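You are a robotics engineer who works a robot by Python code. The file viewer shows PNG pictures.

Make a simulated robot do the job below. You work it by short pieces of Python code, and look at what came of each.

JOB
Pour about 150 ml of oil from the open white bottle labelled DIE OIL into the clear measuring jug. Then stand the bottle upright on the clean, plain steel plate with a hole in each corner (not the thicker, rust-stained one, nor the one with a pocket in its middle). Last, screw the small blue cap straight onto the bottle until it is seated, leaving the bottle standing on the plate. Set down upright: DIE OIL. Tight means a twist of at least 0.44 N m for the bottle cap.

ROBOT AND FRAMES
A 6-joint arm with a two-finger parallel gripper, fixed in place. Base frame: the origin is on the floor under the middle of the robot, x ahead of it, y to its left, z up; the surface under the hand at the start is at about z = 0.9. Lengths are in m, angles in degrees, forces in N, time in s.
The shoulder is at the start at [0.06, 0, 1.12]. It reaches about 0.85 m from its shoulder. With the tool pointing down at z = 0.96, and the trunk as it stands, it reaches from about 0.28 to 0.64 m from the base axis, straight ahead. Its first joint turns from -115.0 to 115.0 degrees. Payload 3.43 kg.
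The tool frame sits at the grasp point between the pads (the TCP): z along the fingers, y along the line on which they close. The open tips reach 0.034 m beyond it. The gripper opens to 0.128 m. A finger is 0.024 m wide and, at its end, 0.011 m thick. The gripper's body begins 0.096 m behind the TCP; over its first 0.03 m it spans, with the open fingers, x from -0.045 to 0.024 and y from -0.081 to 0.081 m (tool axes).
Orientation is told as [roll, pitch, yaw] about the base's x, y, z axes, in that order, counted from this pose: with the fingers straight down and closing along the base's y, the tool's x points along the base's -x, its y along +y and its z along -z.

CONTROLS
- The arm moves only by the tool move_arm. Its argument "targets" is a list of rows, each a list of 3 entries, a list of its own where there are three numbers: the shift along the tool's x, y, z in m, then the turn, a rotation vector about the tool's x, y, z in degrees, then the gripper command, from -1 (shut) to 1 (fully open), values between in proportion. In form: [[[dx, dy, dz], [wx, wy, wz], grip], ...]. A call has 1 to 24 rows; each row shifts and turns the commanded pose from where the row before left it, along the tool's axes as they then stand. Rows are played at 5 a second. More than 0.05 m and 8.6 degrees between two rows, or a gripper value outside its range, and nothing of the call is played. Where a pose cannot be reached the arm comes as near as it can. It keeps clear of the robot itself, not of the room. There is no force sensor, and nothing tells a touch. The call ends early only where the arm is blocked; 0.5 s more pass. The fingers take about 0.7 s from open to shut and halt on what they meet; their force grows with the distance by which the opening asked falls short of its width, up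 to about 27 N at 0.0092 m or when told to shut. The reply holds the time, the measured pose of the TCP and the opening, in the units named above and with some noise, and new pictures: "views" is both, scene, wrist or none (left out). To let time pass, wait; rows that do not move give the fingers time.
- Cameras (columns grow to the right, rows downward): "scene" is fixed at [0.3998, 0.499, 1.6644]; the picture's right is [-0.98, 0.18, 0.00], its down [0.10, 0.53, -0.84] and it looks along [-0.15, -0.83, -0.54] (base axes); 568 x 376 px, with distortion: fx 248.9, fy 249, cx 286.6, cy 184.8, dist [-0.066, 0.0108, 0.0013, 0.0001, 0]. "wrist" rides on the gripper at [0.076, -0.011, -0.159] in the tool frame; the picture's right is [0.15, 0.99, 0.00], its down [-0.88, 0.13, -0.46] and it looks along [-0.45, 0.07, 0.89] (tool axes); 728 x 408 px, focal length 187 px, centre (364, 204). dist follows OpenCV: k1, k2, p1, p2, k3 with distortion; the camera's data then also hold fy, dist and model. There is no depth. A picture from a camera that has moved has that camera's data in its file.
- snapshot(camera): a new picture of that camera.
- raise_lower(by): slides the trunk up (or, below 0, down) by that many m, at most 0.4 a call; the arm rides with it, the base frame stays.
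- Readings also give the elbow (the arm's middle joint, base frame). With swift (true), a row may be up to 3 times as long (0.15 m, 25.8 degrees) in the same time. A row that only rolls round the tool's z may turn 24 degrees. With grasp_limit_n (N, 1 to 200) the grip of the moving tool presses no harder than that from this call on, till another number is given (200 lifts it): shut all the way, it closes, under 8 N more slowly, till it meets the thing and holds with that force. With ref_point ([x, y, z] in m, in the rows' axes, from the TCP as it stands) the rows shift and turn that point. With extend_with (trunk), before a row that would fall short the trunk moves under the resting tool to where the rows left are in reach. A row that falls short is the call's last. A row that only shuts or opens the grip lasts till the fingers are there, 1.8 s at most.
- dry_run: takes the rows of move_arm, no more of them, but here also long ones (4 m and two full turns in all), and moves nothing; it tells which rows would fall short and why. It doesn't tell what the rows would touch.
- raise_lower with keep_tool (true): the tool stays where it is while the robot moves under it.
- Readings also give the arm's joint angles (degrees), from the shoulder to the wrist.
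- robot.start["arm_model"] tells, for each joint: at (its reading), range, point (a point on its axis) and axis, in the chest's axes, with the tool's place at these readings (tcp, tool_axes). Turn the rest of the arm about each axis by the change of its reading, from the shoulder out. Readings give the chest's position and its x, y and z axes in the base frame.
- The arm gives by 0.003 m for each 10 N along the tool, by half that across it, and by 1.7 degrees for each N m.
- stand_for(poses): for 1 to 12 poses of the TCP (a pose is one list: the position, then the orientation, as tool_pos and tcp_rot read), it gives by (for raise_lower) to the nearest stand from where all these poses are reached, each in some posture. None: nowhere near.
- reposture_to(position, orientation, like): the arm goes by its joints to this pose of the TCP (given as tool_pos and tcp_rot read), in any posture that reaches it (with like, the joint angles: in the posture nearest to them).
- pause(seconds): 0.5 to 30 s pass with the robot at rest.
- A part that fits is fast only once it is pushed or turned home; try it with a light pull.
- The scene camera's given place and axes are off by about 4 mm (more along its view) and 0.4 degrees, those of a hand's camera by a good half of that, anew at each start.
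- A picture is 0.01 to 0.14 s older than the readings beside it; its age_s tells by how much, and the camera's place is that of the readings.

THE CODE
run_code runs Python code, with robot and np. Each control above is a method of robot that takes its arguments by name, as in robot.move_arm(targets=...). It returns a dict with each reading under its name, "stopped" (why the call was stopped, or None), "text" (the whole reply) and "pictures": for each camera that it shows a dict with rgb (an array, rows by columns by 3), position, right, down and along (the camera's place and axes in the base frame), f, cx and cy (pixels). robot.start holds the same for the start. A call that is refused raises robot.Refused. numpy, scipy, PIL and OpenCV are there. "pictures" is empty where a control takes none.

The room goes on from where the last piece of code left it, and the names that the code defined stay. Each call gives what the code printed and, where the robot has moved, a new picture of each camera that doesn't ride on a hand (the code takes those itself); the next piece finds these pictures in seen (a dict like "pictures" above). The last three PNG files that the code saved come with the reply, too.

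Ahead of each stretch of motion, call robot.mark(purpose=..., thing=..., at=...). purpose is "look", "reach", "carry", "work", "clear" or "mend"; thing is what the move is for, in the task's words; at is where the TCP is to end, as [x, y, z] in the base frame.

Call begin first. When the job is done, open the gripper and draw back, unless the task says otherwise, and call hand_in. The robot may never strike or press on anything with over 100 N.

Request:
begin()

```text
The code runs in /workdir/runs/start0.
time_s: 0.0
tool_pos: [0.1612, -0.3384, 1.3061]
tcp_rot: [0.0, 0.0, 0.0]
finger_gap: 0.1281
joint angles: [73.3, 10.4, 0.0, 56.6, 0.0, 113.1, -73.3]
elbow: [0.0857, -0.0871, 1.4053]
trunk travel left (down, up): [-0.8, 0.19]
chest position: [-0.0003, -0.0001, 1.1199]
chest axes: [[1.0, 0.0, 0.0], [0.0, 1.0, 0.0], [0.0, 0.0, 1.0]]
at 0 s; pictures: scene
```

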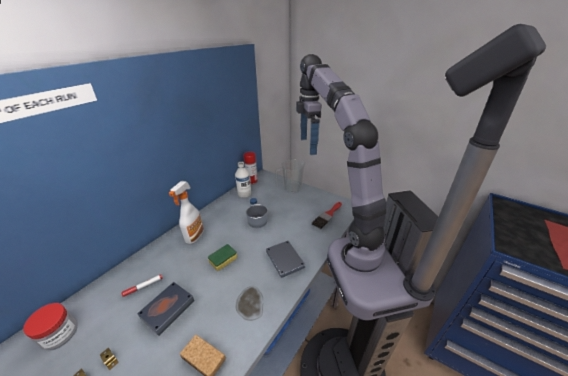

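```python
import numpy as np, cv2
from PIL import Image
print({k:v for k,v in robot.start.items() if k not in('pictures',)})
s=robot.snapshot(camera='scene'); w=robot.snapshot(camera='wrist')
S=s['pictures']['scene']; W=w['pictures']['wrist']
print({k:v for k,v in S.items() if k!='rgb'}); print({k:v for k,v in W.items() if k!='rgb'})
def save(rgb,name,box=None,sc=2):
    if box is not None:
        x0,y0,x1,y1=box; rgb=rgb[y0:y1,x0:x1]
    Image.fromarray(cv2.resize(np.ascontiguousarray(rgb),None,fx=sc,fy=sc,interpolation=cv2.INTER_CUBIC)).save(name)
save(S['rgb'],'s.png',sc=3); save(W['rgb'],'w.png',sc=2); save(S['rgb'],'s2.png',(200,130,360,290),6)
```

```text
{'stopped': None, 'text': 'time_s: 0.0\ntool_pos: [0.1612, -0.3384, 1.3061]\ntcp_rot: [0.0, 0.0, 0.0]\nfinger_gap: 0.1281\njoint angles: [73.3, 10.4, 0.0, 56.6, 0.0, 113.1, -73.3]\nelbow: [0.0857, -0.0871, 1.4053]\ntrunk travel left (down, up): [-0.8, 0.19]\nchest position: [-0.0003, -0.0001, 1.1199]\nchest axes: [[1.0, 0.0, 0.0], [0.0, 1.0, 0.0], [0.0, 0.0, 1.0]]', 'time_s': 0.0, 'tool_pos': [0.1612, -0.3384, 1.3061], 'tcp_rot': [0.0, 0.0, 0.0], 'finger_gap': 0.1281, 'joint angles': [73.3, 10.4, 0.0, 56.6, 0.0, 113.1, -73.3], 'elbow': [0.0857, -0.0871, 1.4053], 'trunk travel left (down, up)': [-0.8, 0.19], 'chest position': [-0.0003, -0.0001, 1.1199], 'chest axes': [[1.0, 0.0, 0.0], [0.0, 1.0, 0.0], [0.0, 0.0, 1.0]], 'arm_model': {'at': [73.31, 10.37, 0.0, 56.56, 0.0, 113.06, -73.3], 'range': [[-112.0, 112.0], [-18.0, 155.0], [0.0, 0.0], [2.0, 147.0], [-164.0, 164.0], [-115.0, 115.0], [-172.0, 172.0]], 'point': [[0.06, 0.0, -0.1], [0.06, 0.0, 0.0], [0.0646, -0.0154, 0.0876], [0.0852, -0.0842, 0.2858], [0.1069, -0.1565, 0.356], [0.1614, -0.3381, 0.4367], [0.1614, -0.3381, 0.3667]], 'axis': [[0.0, 0.0, -1.0], [0.9579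, 0.2873, 0.0], [0.0, 0.0, 0.0], [0.9579, 0.2873, 0.0], [0.2643, -0.8813, 0.3918], [0.9579, 0.2872, 0.0], [0.0, -0.0001, -1.0]], 'slides': [False, False, False, False, False, False, False], 'tcp': [0.1614, -0.3381, 0.1857], 'tool_axes': [[-1.0, 0.0001, 0.0], [0.0001, 1.0, -0.0001], [0.0, -0.0001, -1.0]]}}
{'position': array([0.3998, 0.499 , 1.6644]), 'right': array([-0.9831,  0.183 ,  0.    ]), 'down': array([ 0.0993,  0.5332, -0.8401]), 'along': array([-0.1538, -0.8259, -0.5424]), 'f': 248.9, 'cx': 286.6, 'cy': 184.8, 'fy': 249.0, 'dist': array([-0.066 ,  0.0108,  0.0013,  0.0001,  0.    ]), 'model': 'radial', 'age_s': 0.063}
{'position': array([ 0.0857, -0.3496,  1.4649]), 'right': array([-0.1465,  0.9892, -0.0016]), 'down': array([0.8807, 0.1311, 0.4554]), 'along': array([ 0.4506,  0.0653, -0.8903]), 'f': 186.8, 'cx': 364.0, 'cy': 204.0, 'age_s': 0.03}
at 0 s; pictures: s.png, w.png, s2.png
```

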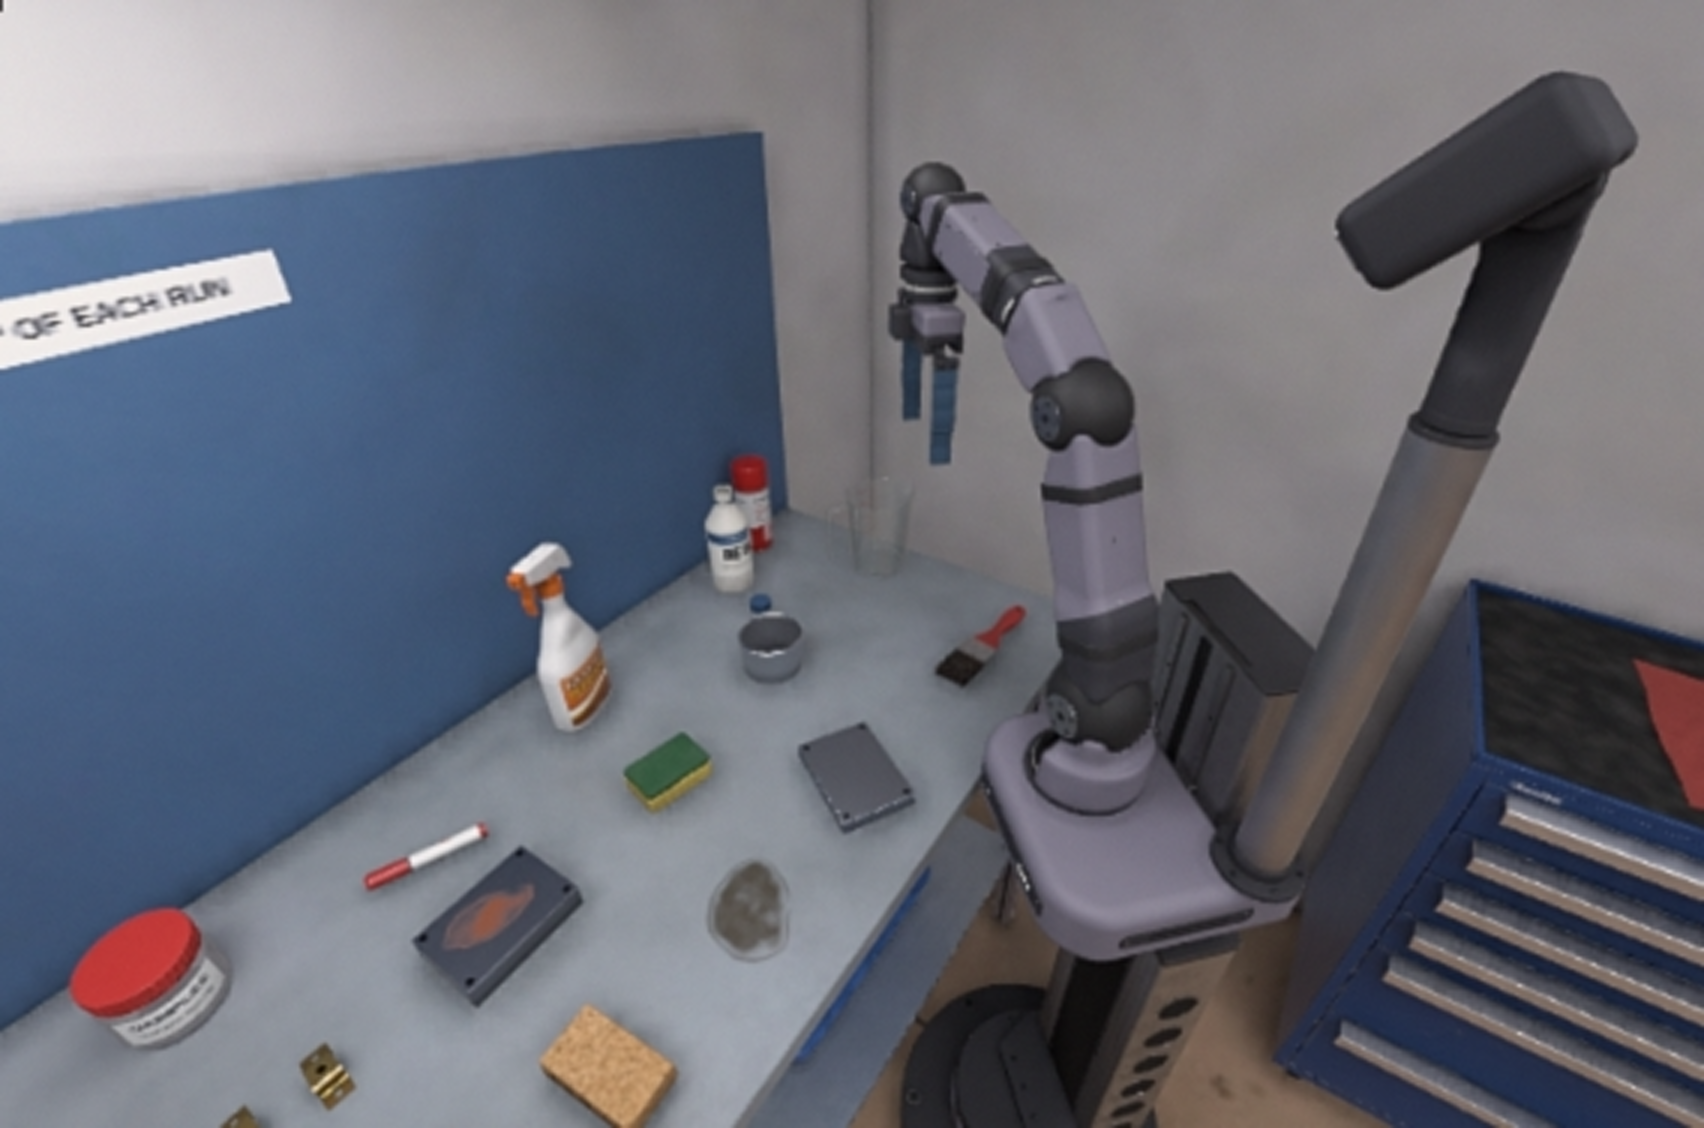

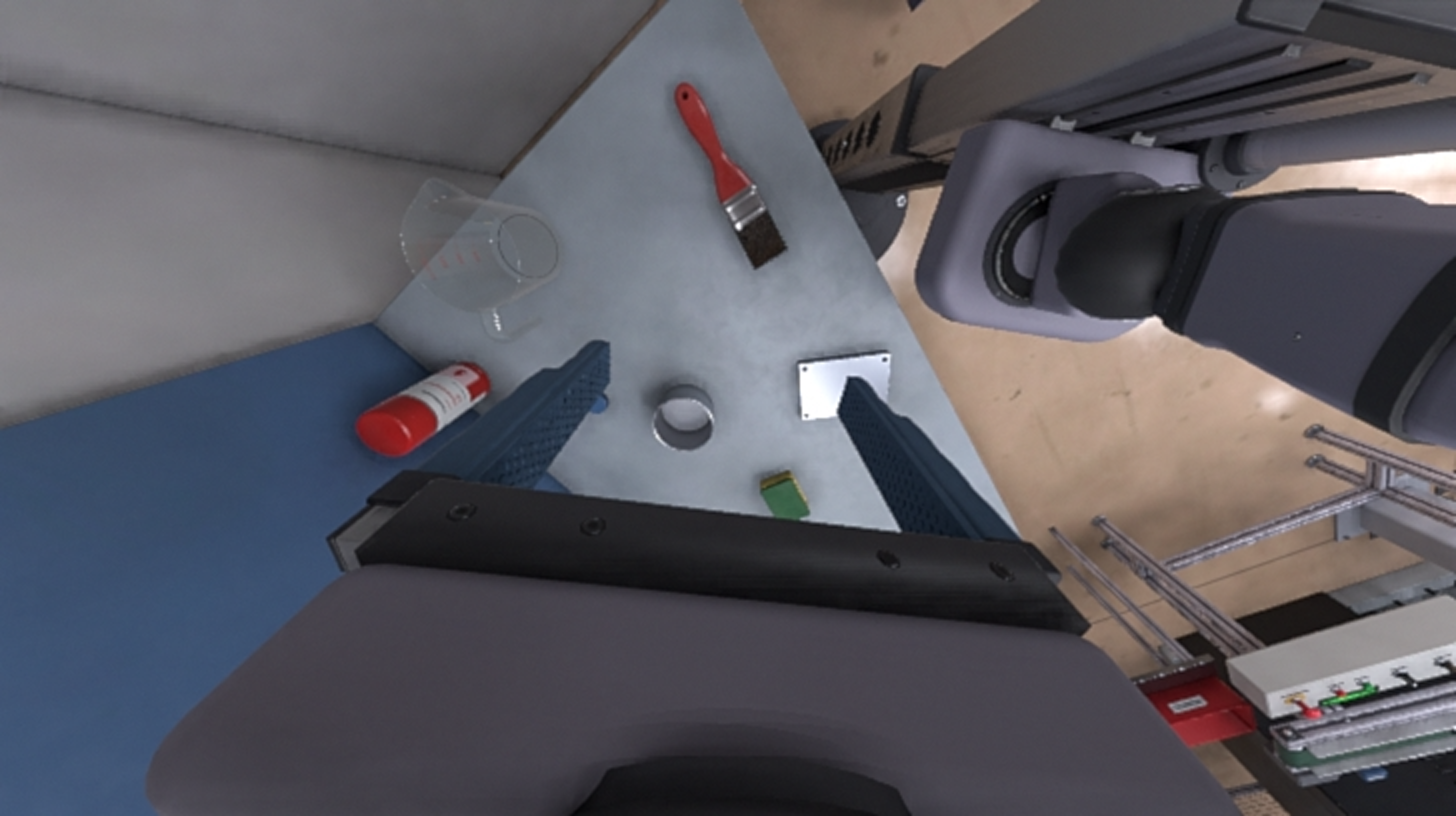

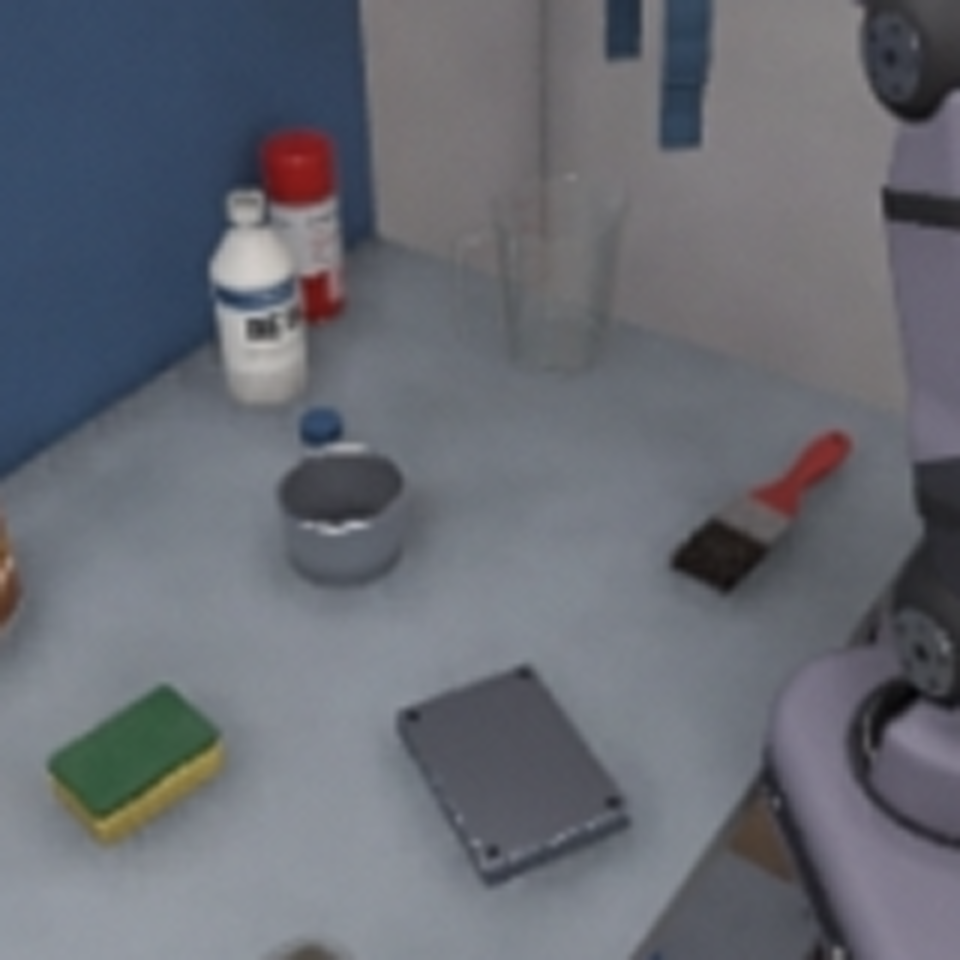

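```python
from scipy.spatial.transform import Rotation as Rot
from scipy.optimize import least_squares
def avg(cam,n=8):
    ps=[robot.snapshot(camera=cam)['pictures'][cam] for _ in range(n)]
    P=dict(ps[-1]); P['rgb']=np.mean([p['rgb'].astype(float) for p in ps],0).round().astype(np.uint8)
    for k in ('position','right','down','along'): P[k]=np.mean([p[k] for p in ps],0)
    return P
def K(P): return np.array([[P['f'],0,P['cx']],[0,P.get('fy',P['f']),P['cy']],[0,0,1.]])
def D(P): return np.array(P.get('dist',np.zeros(5)),float)
def ray(P,u,v):
    x=cv2.undistortPoints(np.array([[[u,v]]],float),K(P),D(P))[0,0]
    d=x[0]*P['right']+x[1]*P['down']+P['along']; return d/np.linalg.norm(d)
def onz(P,u,v,z):
    d=ray(P,u,v); return P['position']+d*(z-P['position'][2])/d[2]
def proj(P,X):
    X=np.atleast_2d(np.array(X,float))-P['position']
    c=np.stack([X@P['right'],X@P['down'],X@P['along']],1)
    return cv2.projectPoints(c,np.zeros(3),np.zeros(3),K(P),D(P))[0][:,0]
def tri(obs):
    A=np.zeros((3,3));b=np.zeros(3)
    for P,u,v in obs:
        d=ray(P,u,v);M=np.eye(3)-np.outer(d,d);A+=M;b+=M@P['position']
    X=np.linalg.solve(A,b)
    return X,[np.round(proj(P,X)[0]-[u,v],1) for P,u,v in obs]
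def zoom(P,name,box,sc=8,pts=None,lines=None,gain=None,grid=10):
    x0,y0,x1,y1=box; im=P['rgb'][y0:y1,x0:x1].astype(float)
    if gain:
        lo,hi=np.percentile(im,0.5),np.percentile(im,99.5); im=np.clip((im-lo)/(hi-lo)*255,0,255)
    im=cv2.resize(im.astype(np.uint8),None,fx=sc,fy=sc,interpolation=cv2.INTER_CUBIC)
    f=lambda u,v:(int(round((u-x0+.5)*sc-.5)),int(round((v-y0+.5)*sc-.5)))
    if grid:
        for u in range((x0//grid+1)*grid,x1,grid):
            cv2.line(im,(f(u,0)[0],0),(f(u,0)[0],8),(255,255,0),1); cv2.putText(im,str(u),(f(u,0)[0]-12,20),0,0.38,(255,255,0),1)
        for v in range((y0//grid+1)*grid,y1,grid):
            cv2.line(im,(0,f(0,v)[1]),(8,f(0,v)[1]),(255,255,0),1); cv2.putText(im,str(v),(10,f(0,v)[1]+4),0,0.38,(255,255,0),1)
    if pts is not None:
        for u,v in pts: cv2.circle(im,f(u,v),1,(0,255,0),-1)
    if lines:
        for L in lines: cv2.polylines(im,[np.array([f(u,v) for u,v in L],np.int32)],False,(255,0,255),1,cv2.LINE_AA)
    Image.fromarray(im).save(name)
S0=avg('scene',12);W0=avg('wrist',12)
zoom(S0,'a.png',(225,145,315,235),12)
zoom(W0,'b.png',(170,75,370,235),6)
zoom(S0,'c.png',(255,230,315,285),14)
```

```text
at 0 s; pictures: a.png, b.png, c.png
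```

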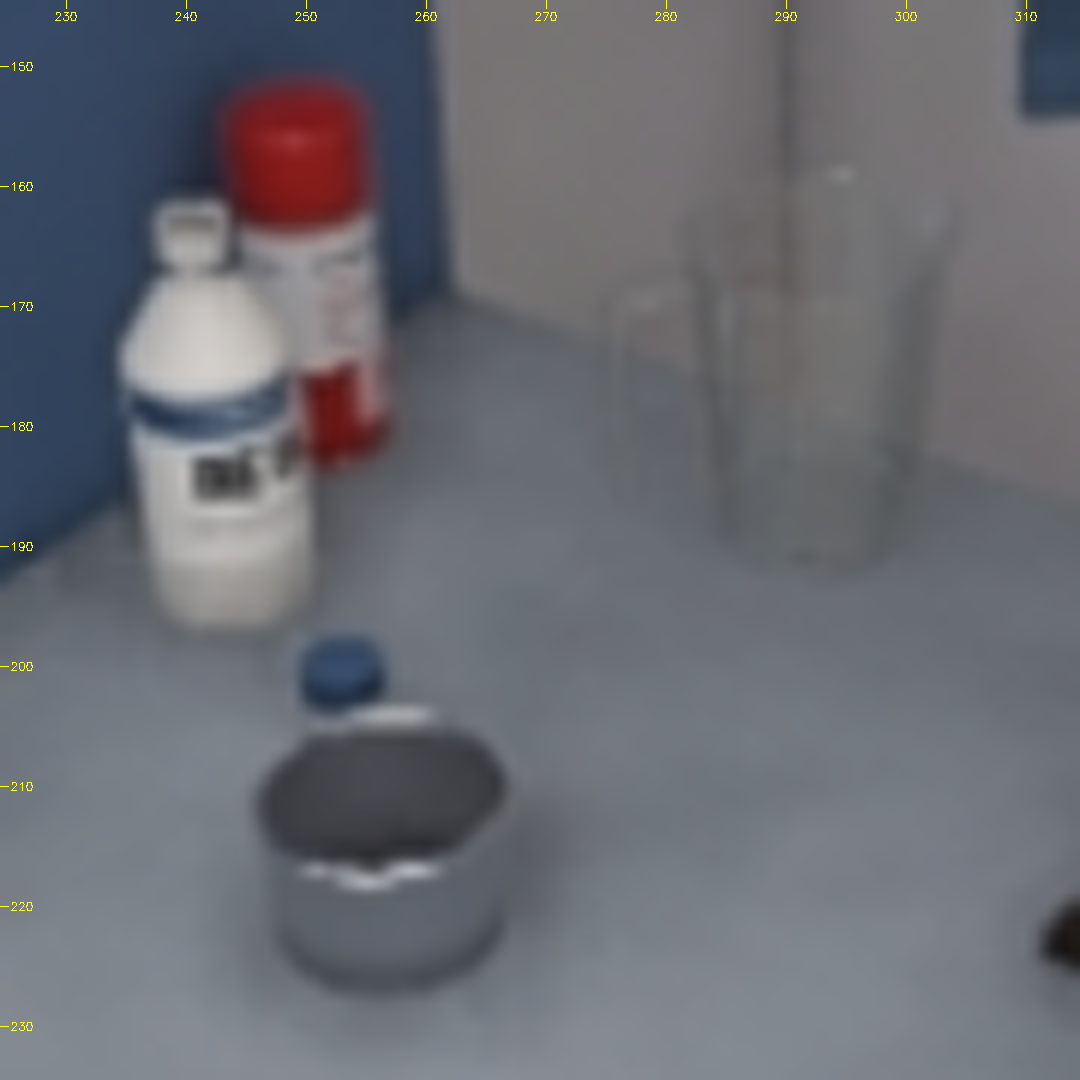

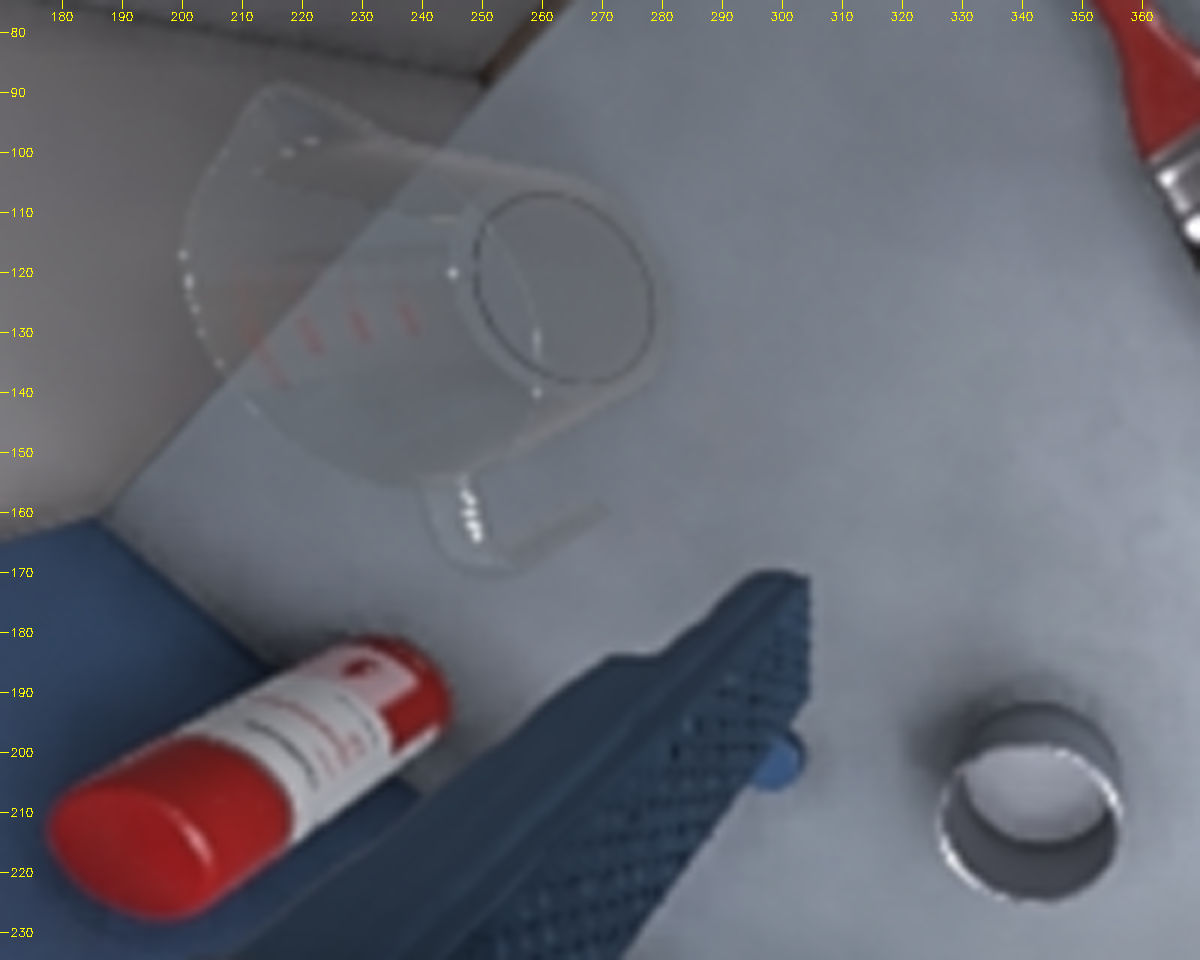

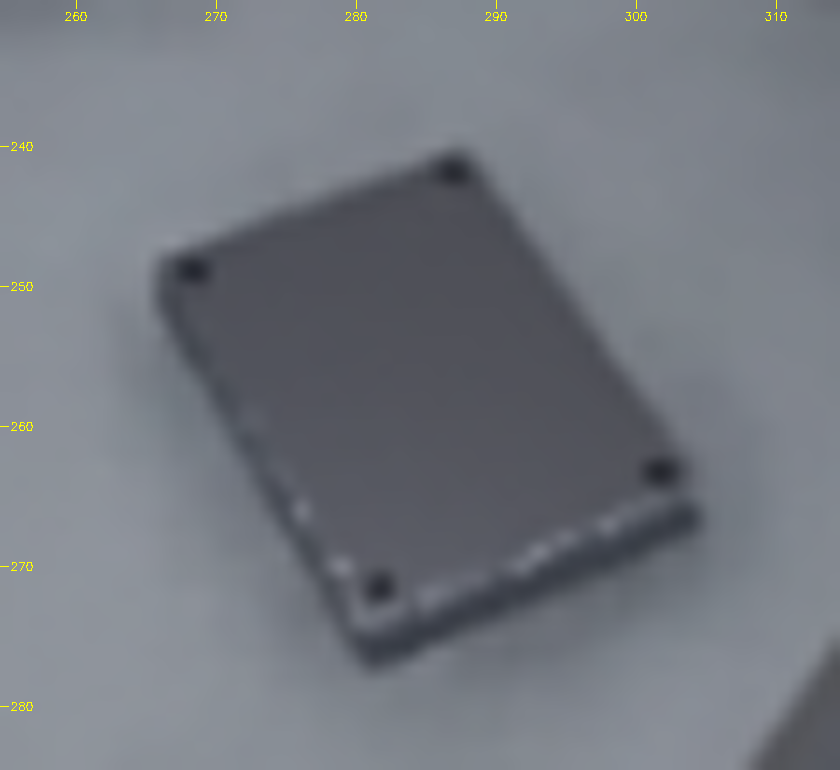

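```python
zoom(W0,'a.png',(390,165,455,220),14)
zoom(W0,'b.png',(190,80,290,180),10,gain=1)
zoom(S0,'c.png',(268,150,312,198),20,gain=1)
for n,o in dict(brush=[(S0,339.7,203.7),(W0,342,47.5)],corner=[(S0,262.3,169),(W0,186,161)],
  h1=[(S0,268.3,248.8),(W0,402,208)],h2=[(S0,286.9,241.8),(W0,402,184.3)],h3=[(S0,301.7,263.2),(W0,442,179.5)],
  cup=[(S0,256.3,210.7),(W0,341.5,211.7)],cap=[(S0,253,199.7),(W0,298,202)],jugb=[(S0,292.3,187),(W0,263.5,122.5)],can=[(S0,249,154.5),(W0,192,217)]).items():
    print(n,tri(o))
```

```text
brush (array([-0.03383199, -0.41738589,  0.92018438]), [array([-0.8,  0. ]), array([ 0.7, -2.1])])
corner (array([ 0.30143281, -0.85561898,  0.91017393]), [array([-0.1, -0.1]), array([ 0.2, -0.2])])
h1 (array([ 0.34932696, -0.18429772,  0.9283823 ]), [array([-0.9, -0.4]), array([ 0.7, -1.1])])
h2 (array([ 0.26999693, -0.2048123 ,  0.93024384]), [array([-0.6, -0.2]), array([ 0.5, -0.7])])
h3 (array([ 0.23690878, -0.08914473,  0.93002124]), [array([-0.8, -0.2]), array([ 0.6, -0.9])])
cup (array([ 0.37359334, -0.37728804,  0.96797564]), [array([0., 0.]), array([-0.,  0.])])
cap (array([ 0.38167103, -0.52110571,  0.92645032]), [array([-0.1, -0.1]), array([ 0.1, -0.2])])
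jugb (array([ 0.15984027, -0.61527786,  0.91410588]), [array([0.1, 0.1]), array([-0.1,  0.2])])
can (array([ 0.37733496, -0.72684838,  1.0778728 ]), [array([-0., -0.]), array([ 0.1, -0.1])])
at 0 s; pictures: a.png, b.png, c.png
```

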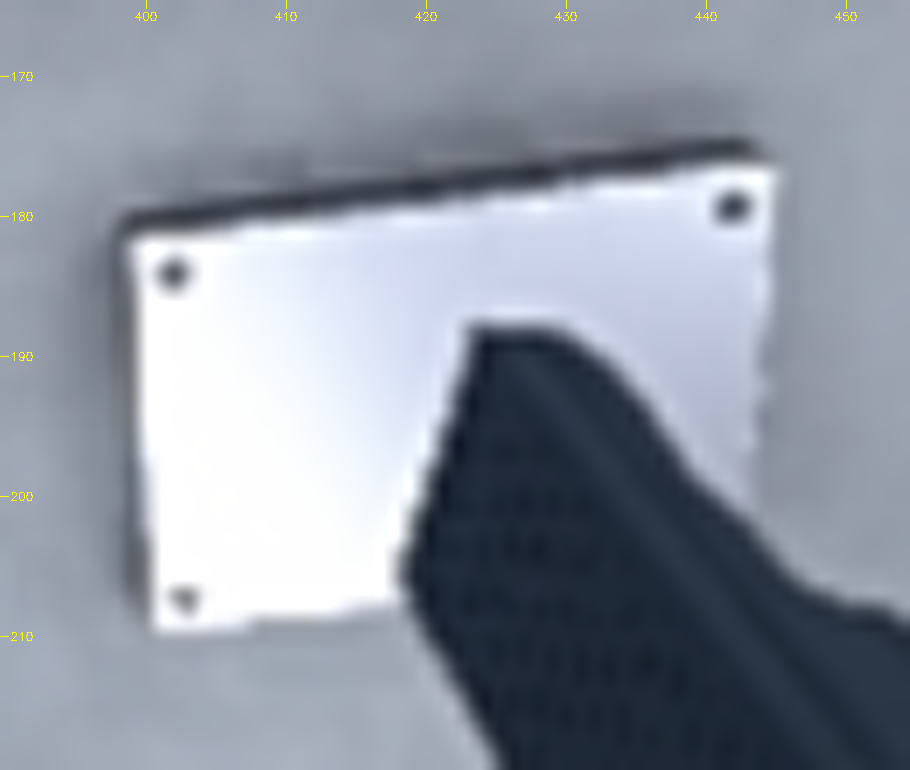

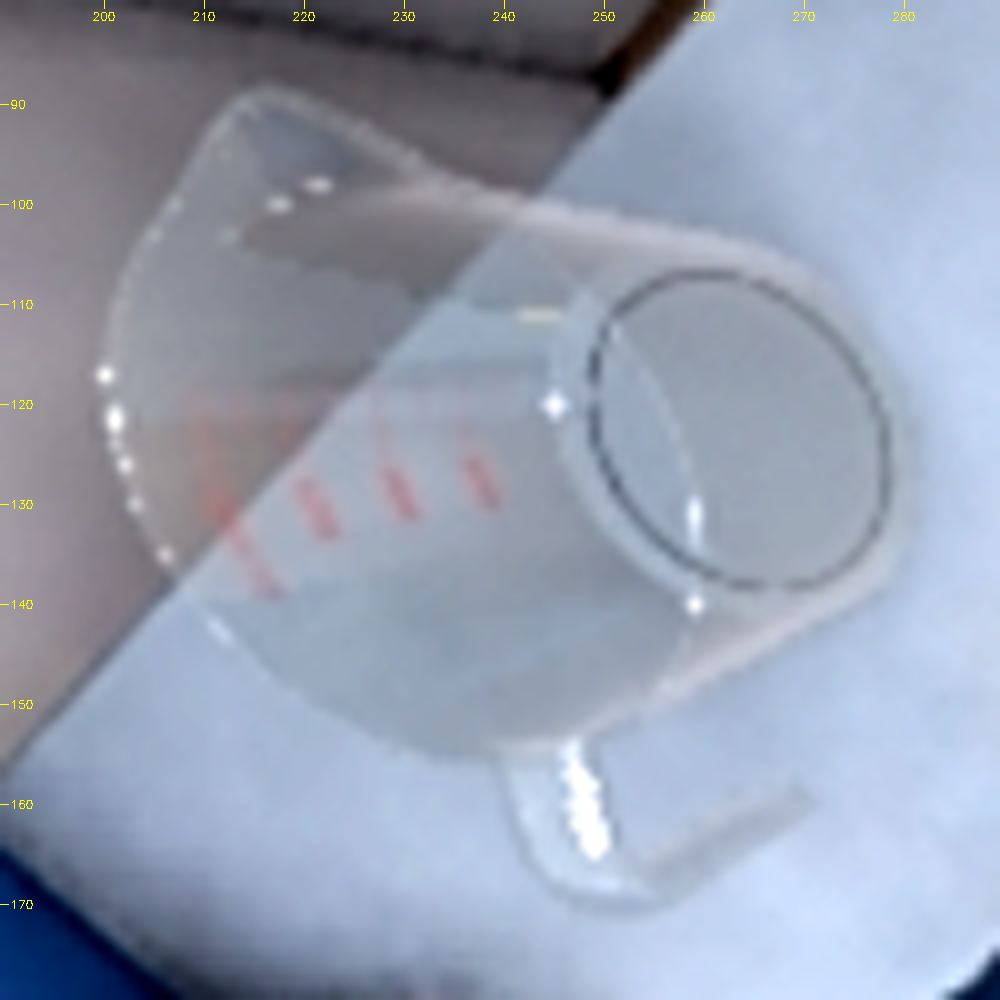

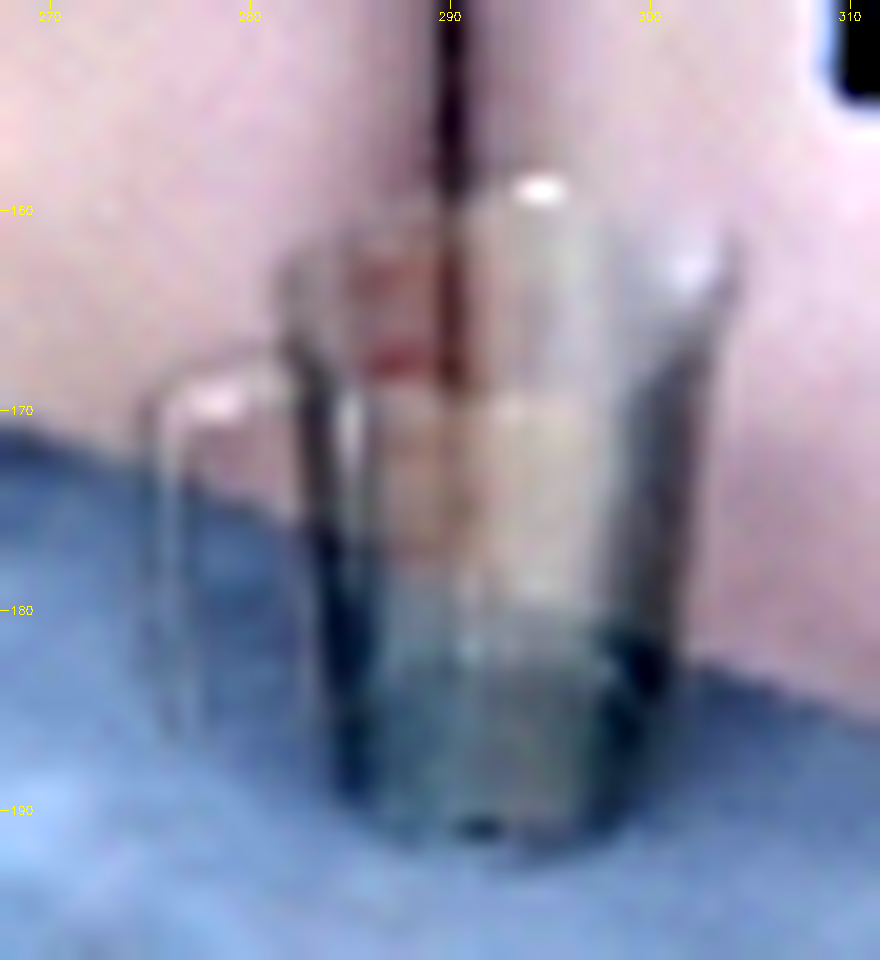

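```python
ZT=0.908
for n,(u,v) in dict(panel1=(225,193),panel2=(180,226),panel3=(60,304),panel4=(0,344),wall1=(310,185),wall2=(352,200),edge1=(325,261),edge2=(250,373),spray=(192,235),sponge=(223,261),cupb=(256.7,220.5),botb=(243.7,192.5),canb=(251.5,180)).items():
    print(n,onz(S0,u,v,ZT).round(3))
def circ(c,r,z,n=60):
    t=np.linspace(0,2*np.pi,n); return np.stack([c[0]+r*np.cos(t),c[1]+r*np.sin(t),0*t+z],1)
def fitc(P,pts,z):
    X=np.array([onz(P,u,v,z) for u,v in pts])[:,:2]
    r=least_squares(lambda p:np.linalg.norm(X-p[:2],axis=1)-p[2],[*X.mean(0),.03]); return r.x.round(4),np.abs(r.fun).max().round(4)
fl=[(249,120),(251,112),(256,107.5),(261,106.7),(268,109),(274,114.5),(278.3,124),(277,133),(273,137.5),(266,138.3),(258,136),(251.5,128.5)]
rim=[(200,117),(201,122),(203,130),(206,135),(211.5,142.5),(220,149.5),(230,154),(238,155.5),(259,131),(259,140),(256,120),(251,112.5),(201.5,110)]
print('floor',fitc(W0,fl,0.912))
for z in (1.02,1.03,1.04,1.05,1.06): print(z,fitc(W0,rim,z))
print('holes',[onz(S0,u,v,0.925).round(4) for u,v in [(268.3,248.8),(286.9,241.8),(301.7,263.2),(281.6,271.4)]])
print('holesW',[onz(W0,u,v,0.925).round(4) for u,v in [(402.7,207.4),(402,184),(442,179.3)]])
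b=onz(S0,243.7,192.5,ZT)
prof=[(0,.034),(.06,.034),(.11,.034),(.15,.013),(.175,.014)]
zoom(S0,'a.png',(225,150,270,210),18,lines=[proj(S0,circ(b,r,ZT+h)) for h,r in prof])
```

```text
panel1 [ 0.524 -0.634  0.908]
panel2 [ 0.721 -0.405  0.908]
panel3 [ 1.064 -0.072  0.908]
panel4 [1.176 0.041 0.908]
wall1 [ 0.057 -0.627  0.908]
wall2 [-0.119 -0.45   0.908]
edge1 [ 0.139 -0.099  0.908]
edge2 [0.446 0.224 0.908]
spray [ 0.659 -0.336  0.908]
sponge [ 0.523 -0.169  0.908]
cupb [ 0.376 -0.381  0.908]
botb [ 0.425 -0.62   0.908]
canb [ 0.376 -0.74   0.908]
floor (array([ 0.1615, -0.6152,  0.0396]), np.float64(0.0011))
1.02 (array([ 0.1662, -0.6375,  0.0621]), np.float64(0.001))
1.03 (array([ 0.1644, -0.631 ,  0.0607]), np.float64(0.001))
1.04 (array([ 0.1626, -0.6245,  0.0593]), np.float64(0.001))
1.05 (array([ 0.1607, -0.6181,  0.0579]), np.float64(0.001))
1.06 (array([ 0.1589, -0.6116,  0.0565]), np.float64(0.0009))
holes [array([ 0.3456, -0.1846,  0.925 ]), array([ 0.2669, -0.2083,  0.925 ]), array([ 0.233 , -0.0918,  0.925 ]), array([ 0.3122, -0.0693,  0.925 ])]
holesW [array([ 0.3527, -0.1828,  0.925 ]), array([ 0.2734, -0.2045,  0.925 ]), array([ 0.2406, -0.0879,  0.925 ])]
at 0 s; pictures: a.png
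```

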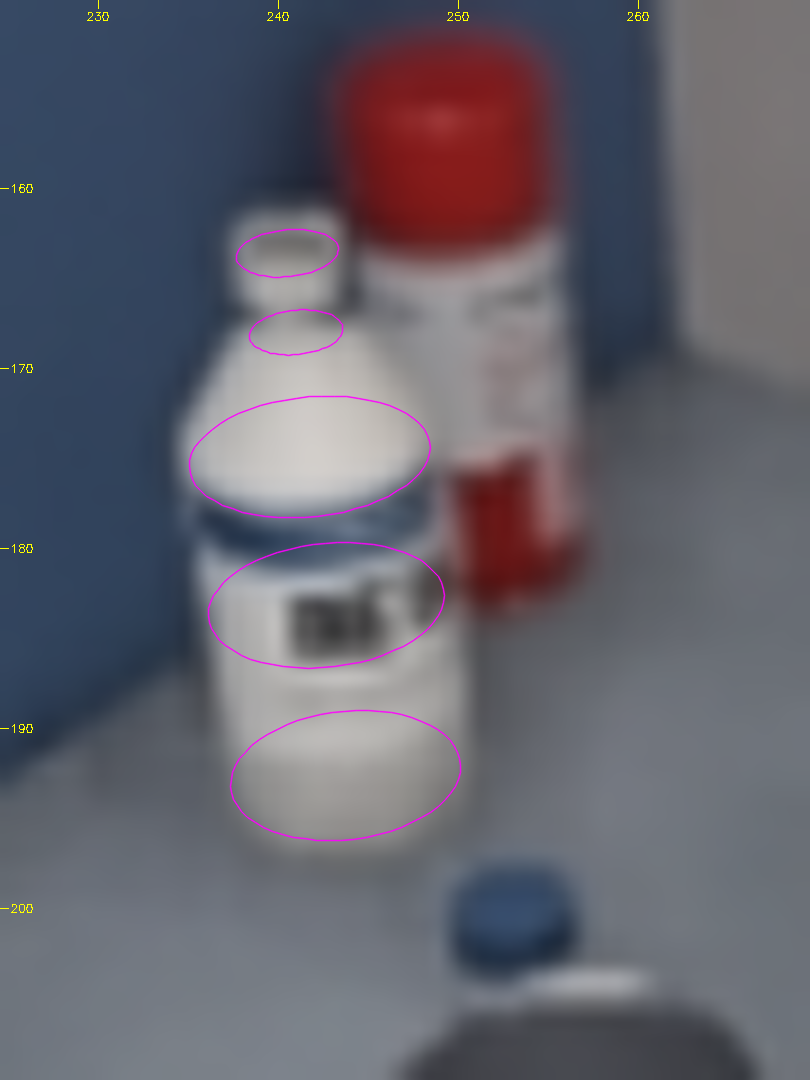

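```python
AM=robot.start['arm_model']; IDX=[0,1,3,4,5,6]
AT=np.array(AM['at'])[IDX]; RNG=np.array(AM['range'])[IDX]; PT=np.array(AM['point'])[IDX]; AX=np.array(AM['axis'])[IDX]; AX/=np.linalg.norm(AX,axis=1)[:,None]
R0=np.diag([-1.,1,-1]); TCP0=np.array(AM['tcp'])
def fk(q,cz=1.12,full=False):
    R=np.eye(3);t=np.zeros(3);pts=[]
    for i in range(6):
        pts.append(R@PT[i]+t+[0,0,cz])
        Ri=Rot.from_rotvec(AX[i]*np.radians(q[i]-AT[i])).as_matrix()
        t=t+R@(PT[i]-Ri@PT[i]);R=R@Ri
    p=R@TCP0+t+[0,0,cz]
    return (p,R@R0,pts) if full else (p,R@R0)
def ik(p,R,q0,cz=1.12):
    def f(q):
        a,B=fk(q,cz); return np.r_[(a-p)*1000,np.degrees(Rot.from_matrix(B@R.T).as_rotvec())*3]
    r=least_squares(f,np.clip(q0,RNG[:,0]+.01,RNG[:,1]-.01),bounds=(RNG[:,0],RNG[:,1]),max_nfev=60)
    return r.x,np.linalg.norm(r.fun)
def allik(p,R,cz=1.12):
    w=p-0.251*R[:,2]; a=-np.degrees(np.arctan2(w[1],w[0]-.06)); out=[]
    for j4,j5,j6 in [(0,45,0),(90,45,90),(-90,45,-90),(90,-45,90),(-90,-45,-90),(0,-45,150),(0,-45,-150),(0,45,150),(0,45,-150),(90,45,-90),(-90,45,90),(90,-45,-90),(-90,-45,90)]:
        q,e=ik(p,R,[a,50,70,j4,j5,j6],cz)
        if e<1 and not any(np.abs(q-o).max()<2 for o in out): out.append(q)
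    return [o.round(0).tolist() for o in out]
def side(psi,al,camup=True):
    psi,al=np.radians([psi,al]); z=np.array([np.cos(psi)*np.cos(al),np.sin(psi)*np.cos(al),-np.sin(al)])
    x=np.array([np.cos(psi)*np.sin(al),np.sin(psi)*np.sin(al),np.cos(al)])*(1 if camup else -1)
    return np.stack([x,np.cross(z,x),z],1)
def rpy(R): return Rot.from_matrix(R@R0.T).as_euler('xyz',degrees=True)
def Rof(e): return Rot.from_euler('xyz',e,degrees=True).as_matrix()@R0
for al in (20,35):
    for psi in (-90,-75,-60,-45):
        print('pick',al,psi,allik(np.array([.425,-.617,.985]),side(psi,al)))
    for psi in (-150,-120,-90,30,60,90):
        print('place',al,psi,allik(np.array([.293,-.136,1.0]),side(psi,al)))
```

```text
pick 20 -90 [[46.0, 60.0, 71.0, -105.0, 42.0, -52.0], [46.0, 60.0, 71.0, 75.0, -42.0, 128.0]]
pick 20 -75 [[52.0, 54.0, 83.0, -137.0, 33.0, -30.0], [52.0, 54.0, 83.0, 43.0, -33.0, 150.0]]
pick 20 -60 []
pick 20 -45 [[66.0, 54.0, 83.0, 140.0, 32.0, 28.0], [66.0, 54.0, 83.0, -40.0, -32.0, -152.0]]
place 20 -150 [[2.0, 44.0, 100.0, -31.0, 101.0, -19.0], [2.0, 44.0, 100.0, 149.0, -101.0, 161.0]]
place 20 -120 [[-11.0, 34.0, 120.0, -45.0, 87.0, -19.0], [-11.0, 34.0, 120.0, 135.0, -87.0, 161.0]]
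place 20 -90 [[-23.0, 25.0, 143.0, -63.0, 75.0, -11.0], [-23.0, 25.0, 143.0, 117.0, -75.0, 169.0]]
place 20 30 [[84.0, 25.0, 143.0, 63.0, 75.0, 12.0], [84.0, 25.0, 143.0, -117.0, -75.0, -168.0]]
place 20 60 [[71.0, 35.0, 120.0, 45.0, 88.0, 19.0], [71.0, 35.0, 120.0, -135.0, -88.0, -161.0]]
place 20 90 [[58.0, 44.0, 100.0, 31.0, 101.0, 19.0], [58.0, 44.0, 100.0, -149.0, -101.0, -161.0]]
pick 35 -90 [[48.0, 58.0, 62.0, -70.0, 35.0, -87.0], [48.0, 58.0, 62.0, 110.0, -35.0, 94.0]]
pick 35 -75 [[53.0, 52.0, 74.0, -85.0, 18.0, -82.0], [53.0, 52.0, 74.0, 95.0, -18.0, 98.0]]
pick 35 -60 [[59.0, 50.0, 78.0, -164.0, 2.0, -16.0], [59.0, 50.0, 78.0, 16.0, -2.0, 164.0]]
pick 35 -45 [[65.0, 51.0, 74.0, 87.0, 16.0, 81.0], [65.0, 51.0, 74.0, -93.0, -16.0, -99.0]]
place 35 -150 [[5.0, 32.0, 107.0, -28.0, 90.0, -22.0], [5.0, 32.0, 107.0, 152.0, -90.0, 158.0]]
place 35 -120 [[-7.0, 23.0, 125.0, -42.0, 77.0, -26.0], [-7.0, 23.0, 125.0, 138.0, -77.0, 154.0]]
place 35 -90 [[-17.0, 10.0, 146.0, -60.0, 65.0, -26.0], [-17.0, 10.0, 146.0, 120.0, -65.0, 154.0]]
place 35 30 [[77.0, 10.0, 145.0, 60.0, 65.0, 26.0], [77.0, 10.0, 145.0, -120.0, -65.0, -154.0]]
place 35 60 [[67.0, 23.0, 125.0, 42.0, 78.0, 26.0], [67.0, 23.0, 125.0, -138.0, -78.0, -154.0]]
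place 35 90 [[56.0, 33.0, 107.0, 27.0, 90.0, 22.0], [56.0, 33.0, 107.0, -153.0, -90.0, -158.0]]
at 0 s; pictures: none, as the robot has not moved
```

```python
from scipy.spatial.transform import Slerp
from scipy.interpolate import CubicSpline
def rv(v): return Rot.from_rotvec(np.radians(np.array(v,float))).as_matrix()
CMD=dict(p=np.array([0.1613,-0.3383,1.306]),R=R0.copy(),g=1.0)
LAST=dict(r=robot.start)
def qnow(): return np.array(LAST['r']['joint angles'])[IDX]
def czn(): return LAST['r']['chest position'][2]
def torows(poses,p=None,R=None):
    p=CMD['p'] if p is None else p; R=CMD['R'] if R is None else R; rows=[]
    for P,Q,g in poses:
        rows.append([(R.T@(P-p)).tolist(),np.degrees(Rot.from_matrix(R.T@Q).as_rotvec()).tolist(),float(g)]); p,R=P,Q
    return rows
def path(keys,vs=0.035,ws=6.5,ease=True,start=None,n=None):
    # keys: list of (p,R,g); smooth path through them from the commanded pose
    ks=[start or (CMD['p'],CMD['R'],CMD['g'])]+list(keys)
    ps=np.array([k[0] for k in ks],float); Rs=Rot.from_matrix(np.array([k[1] for k in ks])); gs=[k[2] for k in ks]
    d=[max(np.linalg.norm(ps[i+1]-ps[i])/vs,np.degrees((Rs[i].inv()*Rs[i+1]).magnitude())/ws,1e-3) for i in range(len(ks)-1)]
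    t=np.r_[0,np.cumsum(d)]
    from scipy.interpolate import PchipInterpolator
    cs=PchipInterpolator(t,ps); sl=Slerp(t,Rs)
    N=n or int(np.ceil(t[-1]+(1.5 if ease else 0)))
    w=np.ones(N)
    if ease and N>=3: w[0]=.5; w[-1]=.35; w[-2]=.75
    tt=np.minimum(np.cumsum(w)/w.sum()*t[-1],t[-1])
    return [(cs(x),sl(x).as_matrix(),np.interp(x,t,gs)) for x in tt]
def joints(poses,q=None,cz=None,show=True):
    q=qnow() if q is None else q; cz=cz or czn(); out=[]
    for P,Q,g in poses:
        q,e=ik(P,Q,q,cz); out.append(q)
        if show: print(np.round(P,3),q.round(0),'ERR %.1f'%e if e>.5 else '')
    return np.array(out)
def go(poses,views='none',**kw):
    for i in range(0,len(poses),24):
        ch=poses[i:i+24]
        r=robot.move_arm(targets=torows(ch),views=views,**kw); LAST['r']=r
        if r['stopped']: print('STOPPED',r['text']); return r
        CMD.update(p=np.array(ch[-1][0]),R=ch[-1][1],g=ch[-1][2])
    e=np.array(r['tool_pos'])-CMD['p']; a=np.degrees(Rot.from_matrix(Rof(r['tcp_rot'])@CMD['R'].T).as_rotvec())
    print('t',r['time_s'],'pos',r['tool_pos'],'err mm',(e*1000).round(1),'deg',a.round(2),'gap',r['finger_gap'],'q',r['joint angles'],'cz',r['chest position'][2])
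    return r
AL=25; HG=0.075; HB=0.185
at=np.array([np.cos(np.radians(AL)),0,-np.sin(np.radians(AL))])
Rg=side(-85,AL); B=np.array([.425,-.617,ZT]); G=B+[0,0,HG]
pre=G-0.14*Rg[:,2]+[0,0,0.02]
P1=path([(pre,Rg,0.75)])
qs=joints(P1)
def pourR(beta,psi,th):
    b=np.radians(beta); return rv(np.array([-np.sin(b),np.cos(b),0])*th)@side(psi,AL)
for beta,psi in [(-175,-85),(-175,-105),(-175,-125),(-160,-115),(-160,-130)]:
    print(beta,psi); q=qs[-1]
    for th in (0,20,40,60,75,90,100):
        R=pourR(beta,psi,th); a=R@at; m=np.array([.161,-.616,1.09])-(0.02+0.12*max(0,1-th/60))*np.array([np.cos(np.radians(beta)),np.sin(np.radians(beta)),0])+[0,0,.04*max(0,1-th/60)]
        p=m-a*(HB-HG); q,e=ik(p,R,q); print('  ',th,p.round(3),q.round(0),round(e,1))
```

```text
[ 0.168 -0.343  1.299] [ 71.  10.  59.  -2. 110. -74.] 
[ 0.183 -0.351  1.285] [ 67.   9.  63.  -6. 105. -76.] 
[ 0.197 -0.36   1.271] [ 63.   9.  67.  -9. 100. -77.] 
[ 0.212 -0.369  1.258] [ 60.   8.  71. -13.  95. -78.] 
[ 0.226 -0.377  1.244] [ 56.   8.  75. -17.  89. -79.] 
[ 0.24  -0.386  1.23 ] [ 53.   8.  78. -20.  84. -79.] 
[ 0.255 -0.395  1.216] [ 50.   9.  82. -24.  79. -79.] 
[ 0.269 -0.403  1.202] [ 48.  10.  85. -29.  75. -79.] 
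[ 0.283 -0.412  1.188] [ 46.  10.  88. -33.  70. -79.] 
[ 0.298 -0.421  1.174] [ 44.  12.  91. -38.  65. -78.] 
[ 0.312 -0.429  1.161] [ 42.  13.  93. -43.  61. -77.] 
[ 0.326 -0.438  1.147] [ 41.  15.  96. -49.  57. -75.] 
[ 0.341 -0.446  1.133] [ 40.  17.  98. -56.  53. -72.] 
[ 0.355 -0.455  1.119] [ 39.  19. 100. -64.  49. -69.] 
[ 0.369 -0.464  1.105] [ 38.  22. 101. -72.  47. -65.] 
[ 0.384 -0.472  1.091] [ 38.  25. 102. -81.  44. -61.] 
[ 0.398 -0.481  1.077] [ 38.  28. 103. -90.  43. -56.] 
[ 0.409 -0.488  1.067] [ 38.  30. 103. -98.  42. -52.] 
[ 0.414 -0.491  1.062] [  38.   31.  103. -101.   42.  -51.] 
-175 -85
   0 [ 0.3   -0.604  1.02 ] [  60.   38.  101. -131.   31.  -33.] 0.0
   20 [ 0.298 -0.604  1.013] [  64.   38.  105. -159.   31.    8.] 0.0
   40 [ 0.291 -0.605  1.019] [  65.   38.  107. -164.   35.   31.] 19.5
   60 [ 0.276 -0.606  1.035] [  65.   37.  109. -164.   43.   50.] 41.3
   75 [ 0.287 -0.605  1.062] [  64.   37.  110. -164.   49.   66.] 47.2
   90 [ 0.291 -0.605  1.09 ] [  63.   37.  110. -164.   55.   81.] 50.4
   100 [ 0.289 -0.605  1.109] [  63.   37.  110. -164.   60.   91.] 50.9
-175 -105
   0 [ 0.3   -0.604  1.02 ] [ 52.  46.  86. -94.  46. -55.] 0.0
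   20 [ 0.298 -0.604  1.013] [  57.   41.   93. -101.   33.  -34.] 0.0
   40 [ 0.291 -0.605  1.019] [  63.   36.   99. -123.   21.    1.] 0.0
   60 [ 0.276 -0.606  1.035] [  68.   33.  103. -164.   17.   54.] 7.5
   75 [ 0.287 -0.605  1.062] [  67.   30.  103. -164.   18.   68.] 24.9
   90 [ 0.291 -0.605  1.09 ] [  66.   28.  105. -164.   21.   81.] 41.4
   100 [ 0.289 -0.605  1.109] [  66.   27.  106. -164.   25.   91.] 51.5
-175 -125
   0 [ 0.3   -0.604  1.02 ] [ 48.  60.  58. -73.  67. -68.] 0.0
   20 [ 0.298 -0.604  1.013] [ 52.  50.  69. -65.  52. -59.] 0.0
   40 [ 0.291 -0.605  1.019] [ 59.  41.  80. -56.  34. -55.] 0.0
   60 [ 0.276 -0.606  1.035] [ 67.  34.  88. -30.  16. -71.] 0.0
   75 [ 0.287 -0.605  1.062] [  71.   31.   90.   24.   12. -116.] 0.0
   90 [ 0.291 -0.605  1.09 ] [  76.   29.   92.   70.   19. -153.] 0.0
   100 [ 0.289 -0.605  1.109] [  79.   29.   93.   85.   27. -162.] 0.0
-160 -115
   0 [ 0.293 -0.568  1.02 ] [ 48.  46.  85. -84.  57. -55.] 0.0
   20 [ 0.29  -0.569  1.013] [ 53.  39.  90. -74.  41. -55.] 0.0
   40 [ 0.284 -0.571  1.019] [ 61.  33.  92. -51.  24. -68.] 0.0
   60 [ 0.269 -0.577  1.035] [  72.   30.   93.   12.   18. -123.] 0.0
   75 [ 0.28  -0.573  1.062] [  76.   29.   91.   43.   27. -146.] 0.0
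   90 [ 0.283 -0.572  1.09 ] [  81.   30.   88.   60.   39. -153.] 0.0
   100 [ 0.282 -0.572  1.109] [  85.   31.   86.   68.   47. -154.] 0.0
-160 -130
   0 [ 0.293 -0.568  1.02 ] [ 46.  57.  64. -71.  73. -63.] 0.0
   20 [ 0.29  -0.569  1.013] [ 51.  48.  70. -56.  58. -66.] 0.0
   40 [ 0.284 -0.571  1.019] [ 59.  41.  74. -35.  46. -78.] 0.0
   60 [ 0.269 -0.577  1.035] [  69.   37.   75.   -3.   42. -102.] 0.0
   75 [ 0.28  -0.573  1.062] [  75.   36.   72.   19.   47. -115.] 0.0
   90 [ 0.283 -0.572  1.09 ] [  80.   37.   69.   37.   55. -124.] 0.0
   100 [ 0.282 -0.572  1.109] [  84.   39.   66.   47.   62. -127.] 0.0
at 0 s; pictures: none, as the robot has not moved
```

```python
robot.mark(purpose='reach',thing='DIE OIL bottle',at=G.tolist())
r=go(P1)
W1=avg('wrist',8); S1=avg('scene',8)
save(W1['rgb'],'w.png',sc=2); zoom(S1,'s.png',(200,110,360,250),6)
```

```text
t 4.2 pos [0.4133, -0.4914, 1.0602] err mm [-0.6 -0.8 -2. ] deg [ 0.01 -0.13 -0.03] gap 0.1122 q [38.3, 31.5, 0.0, 103.0, -101.7, 42.3, -50.2] cz 1.1199
at 4 s; pictures: scene, w.png, s.png
```

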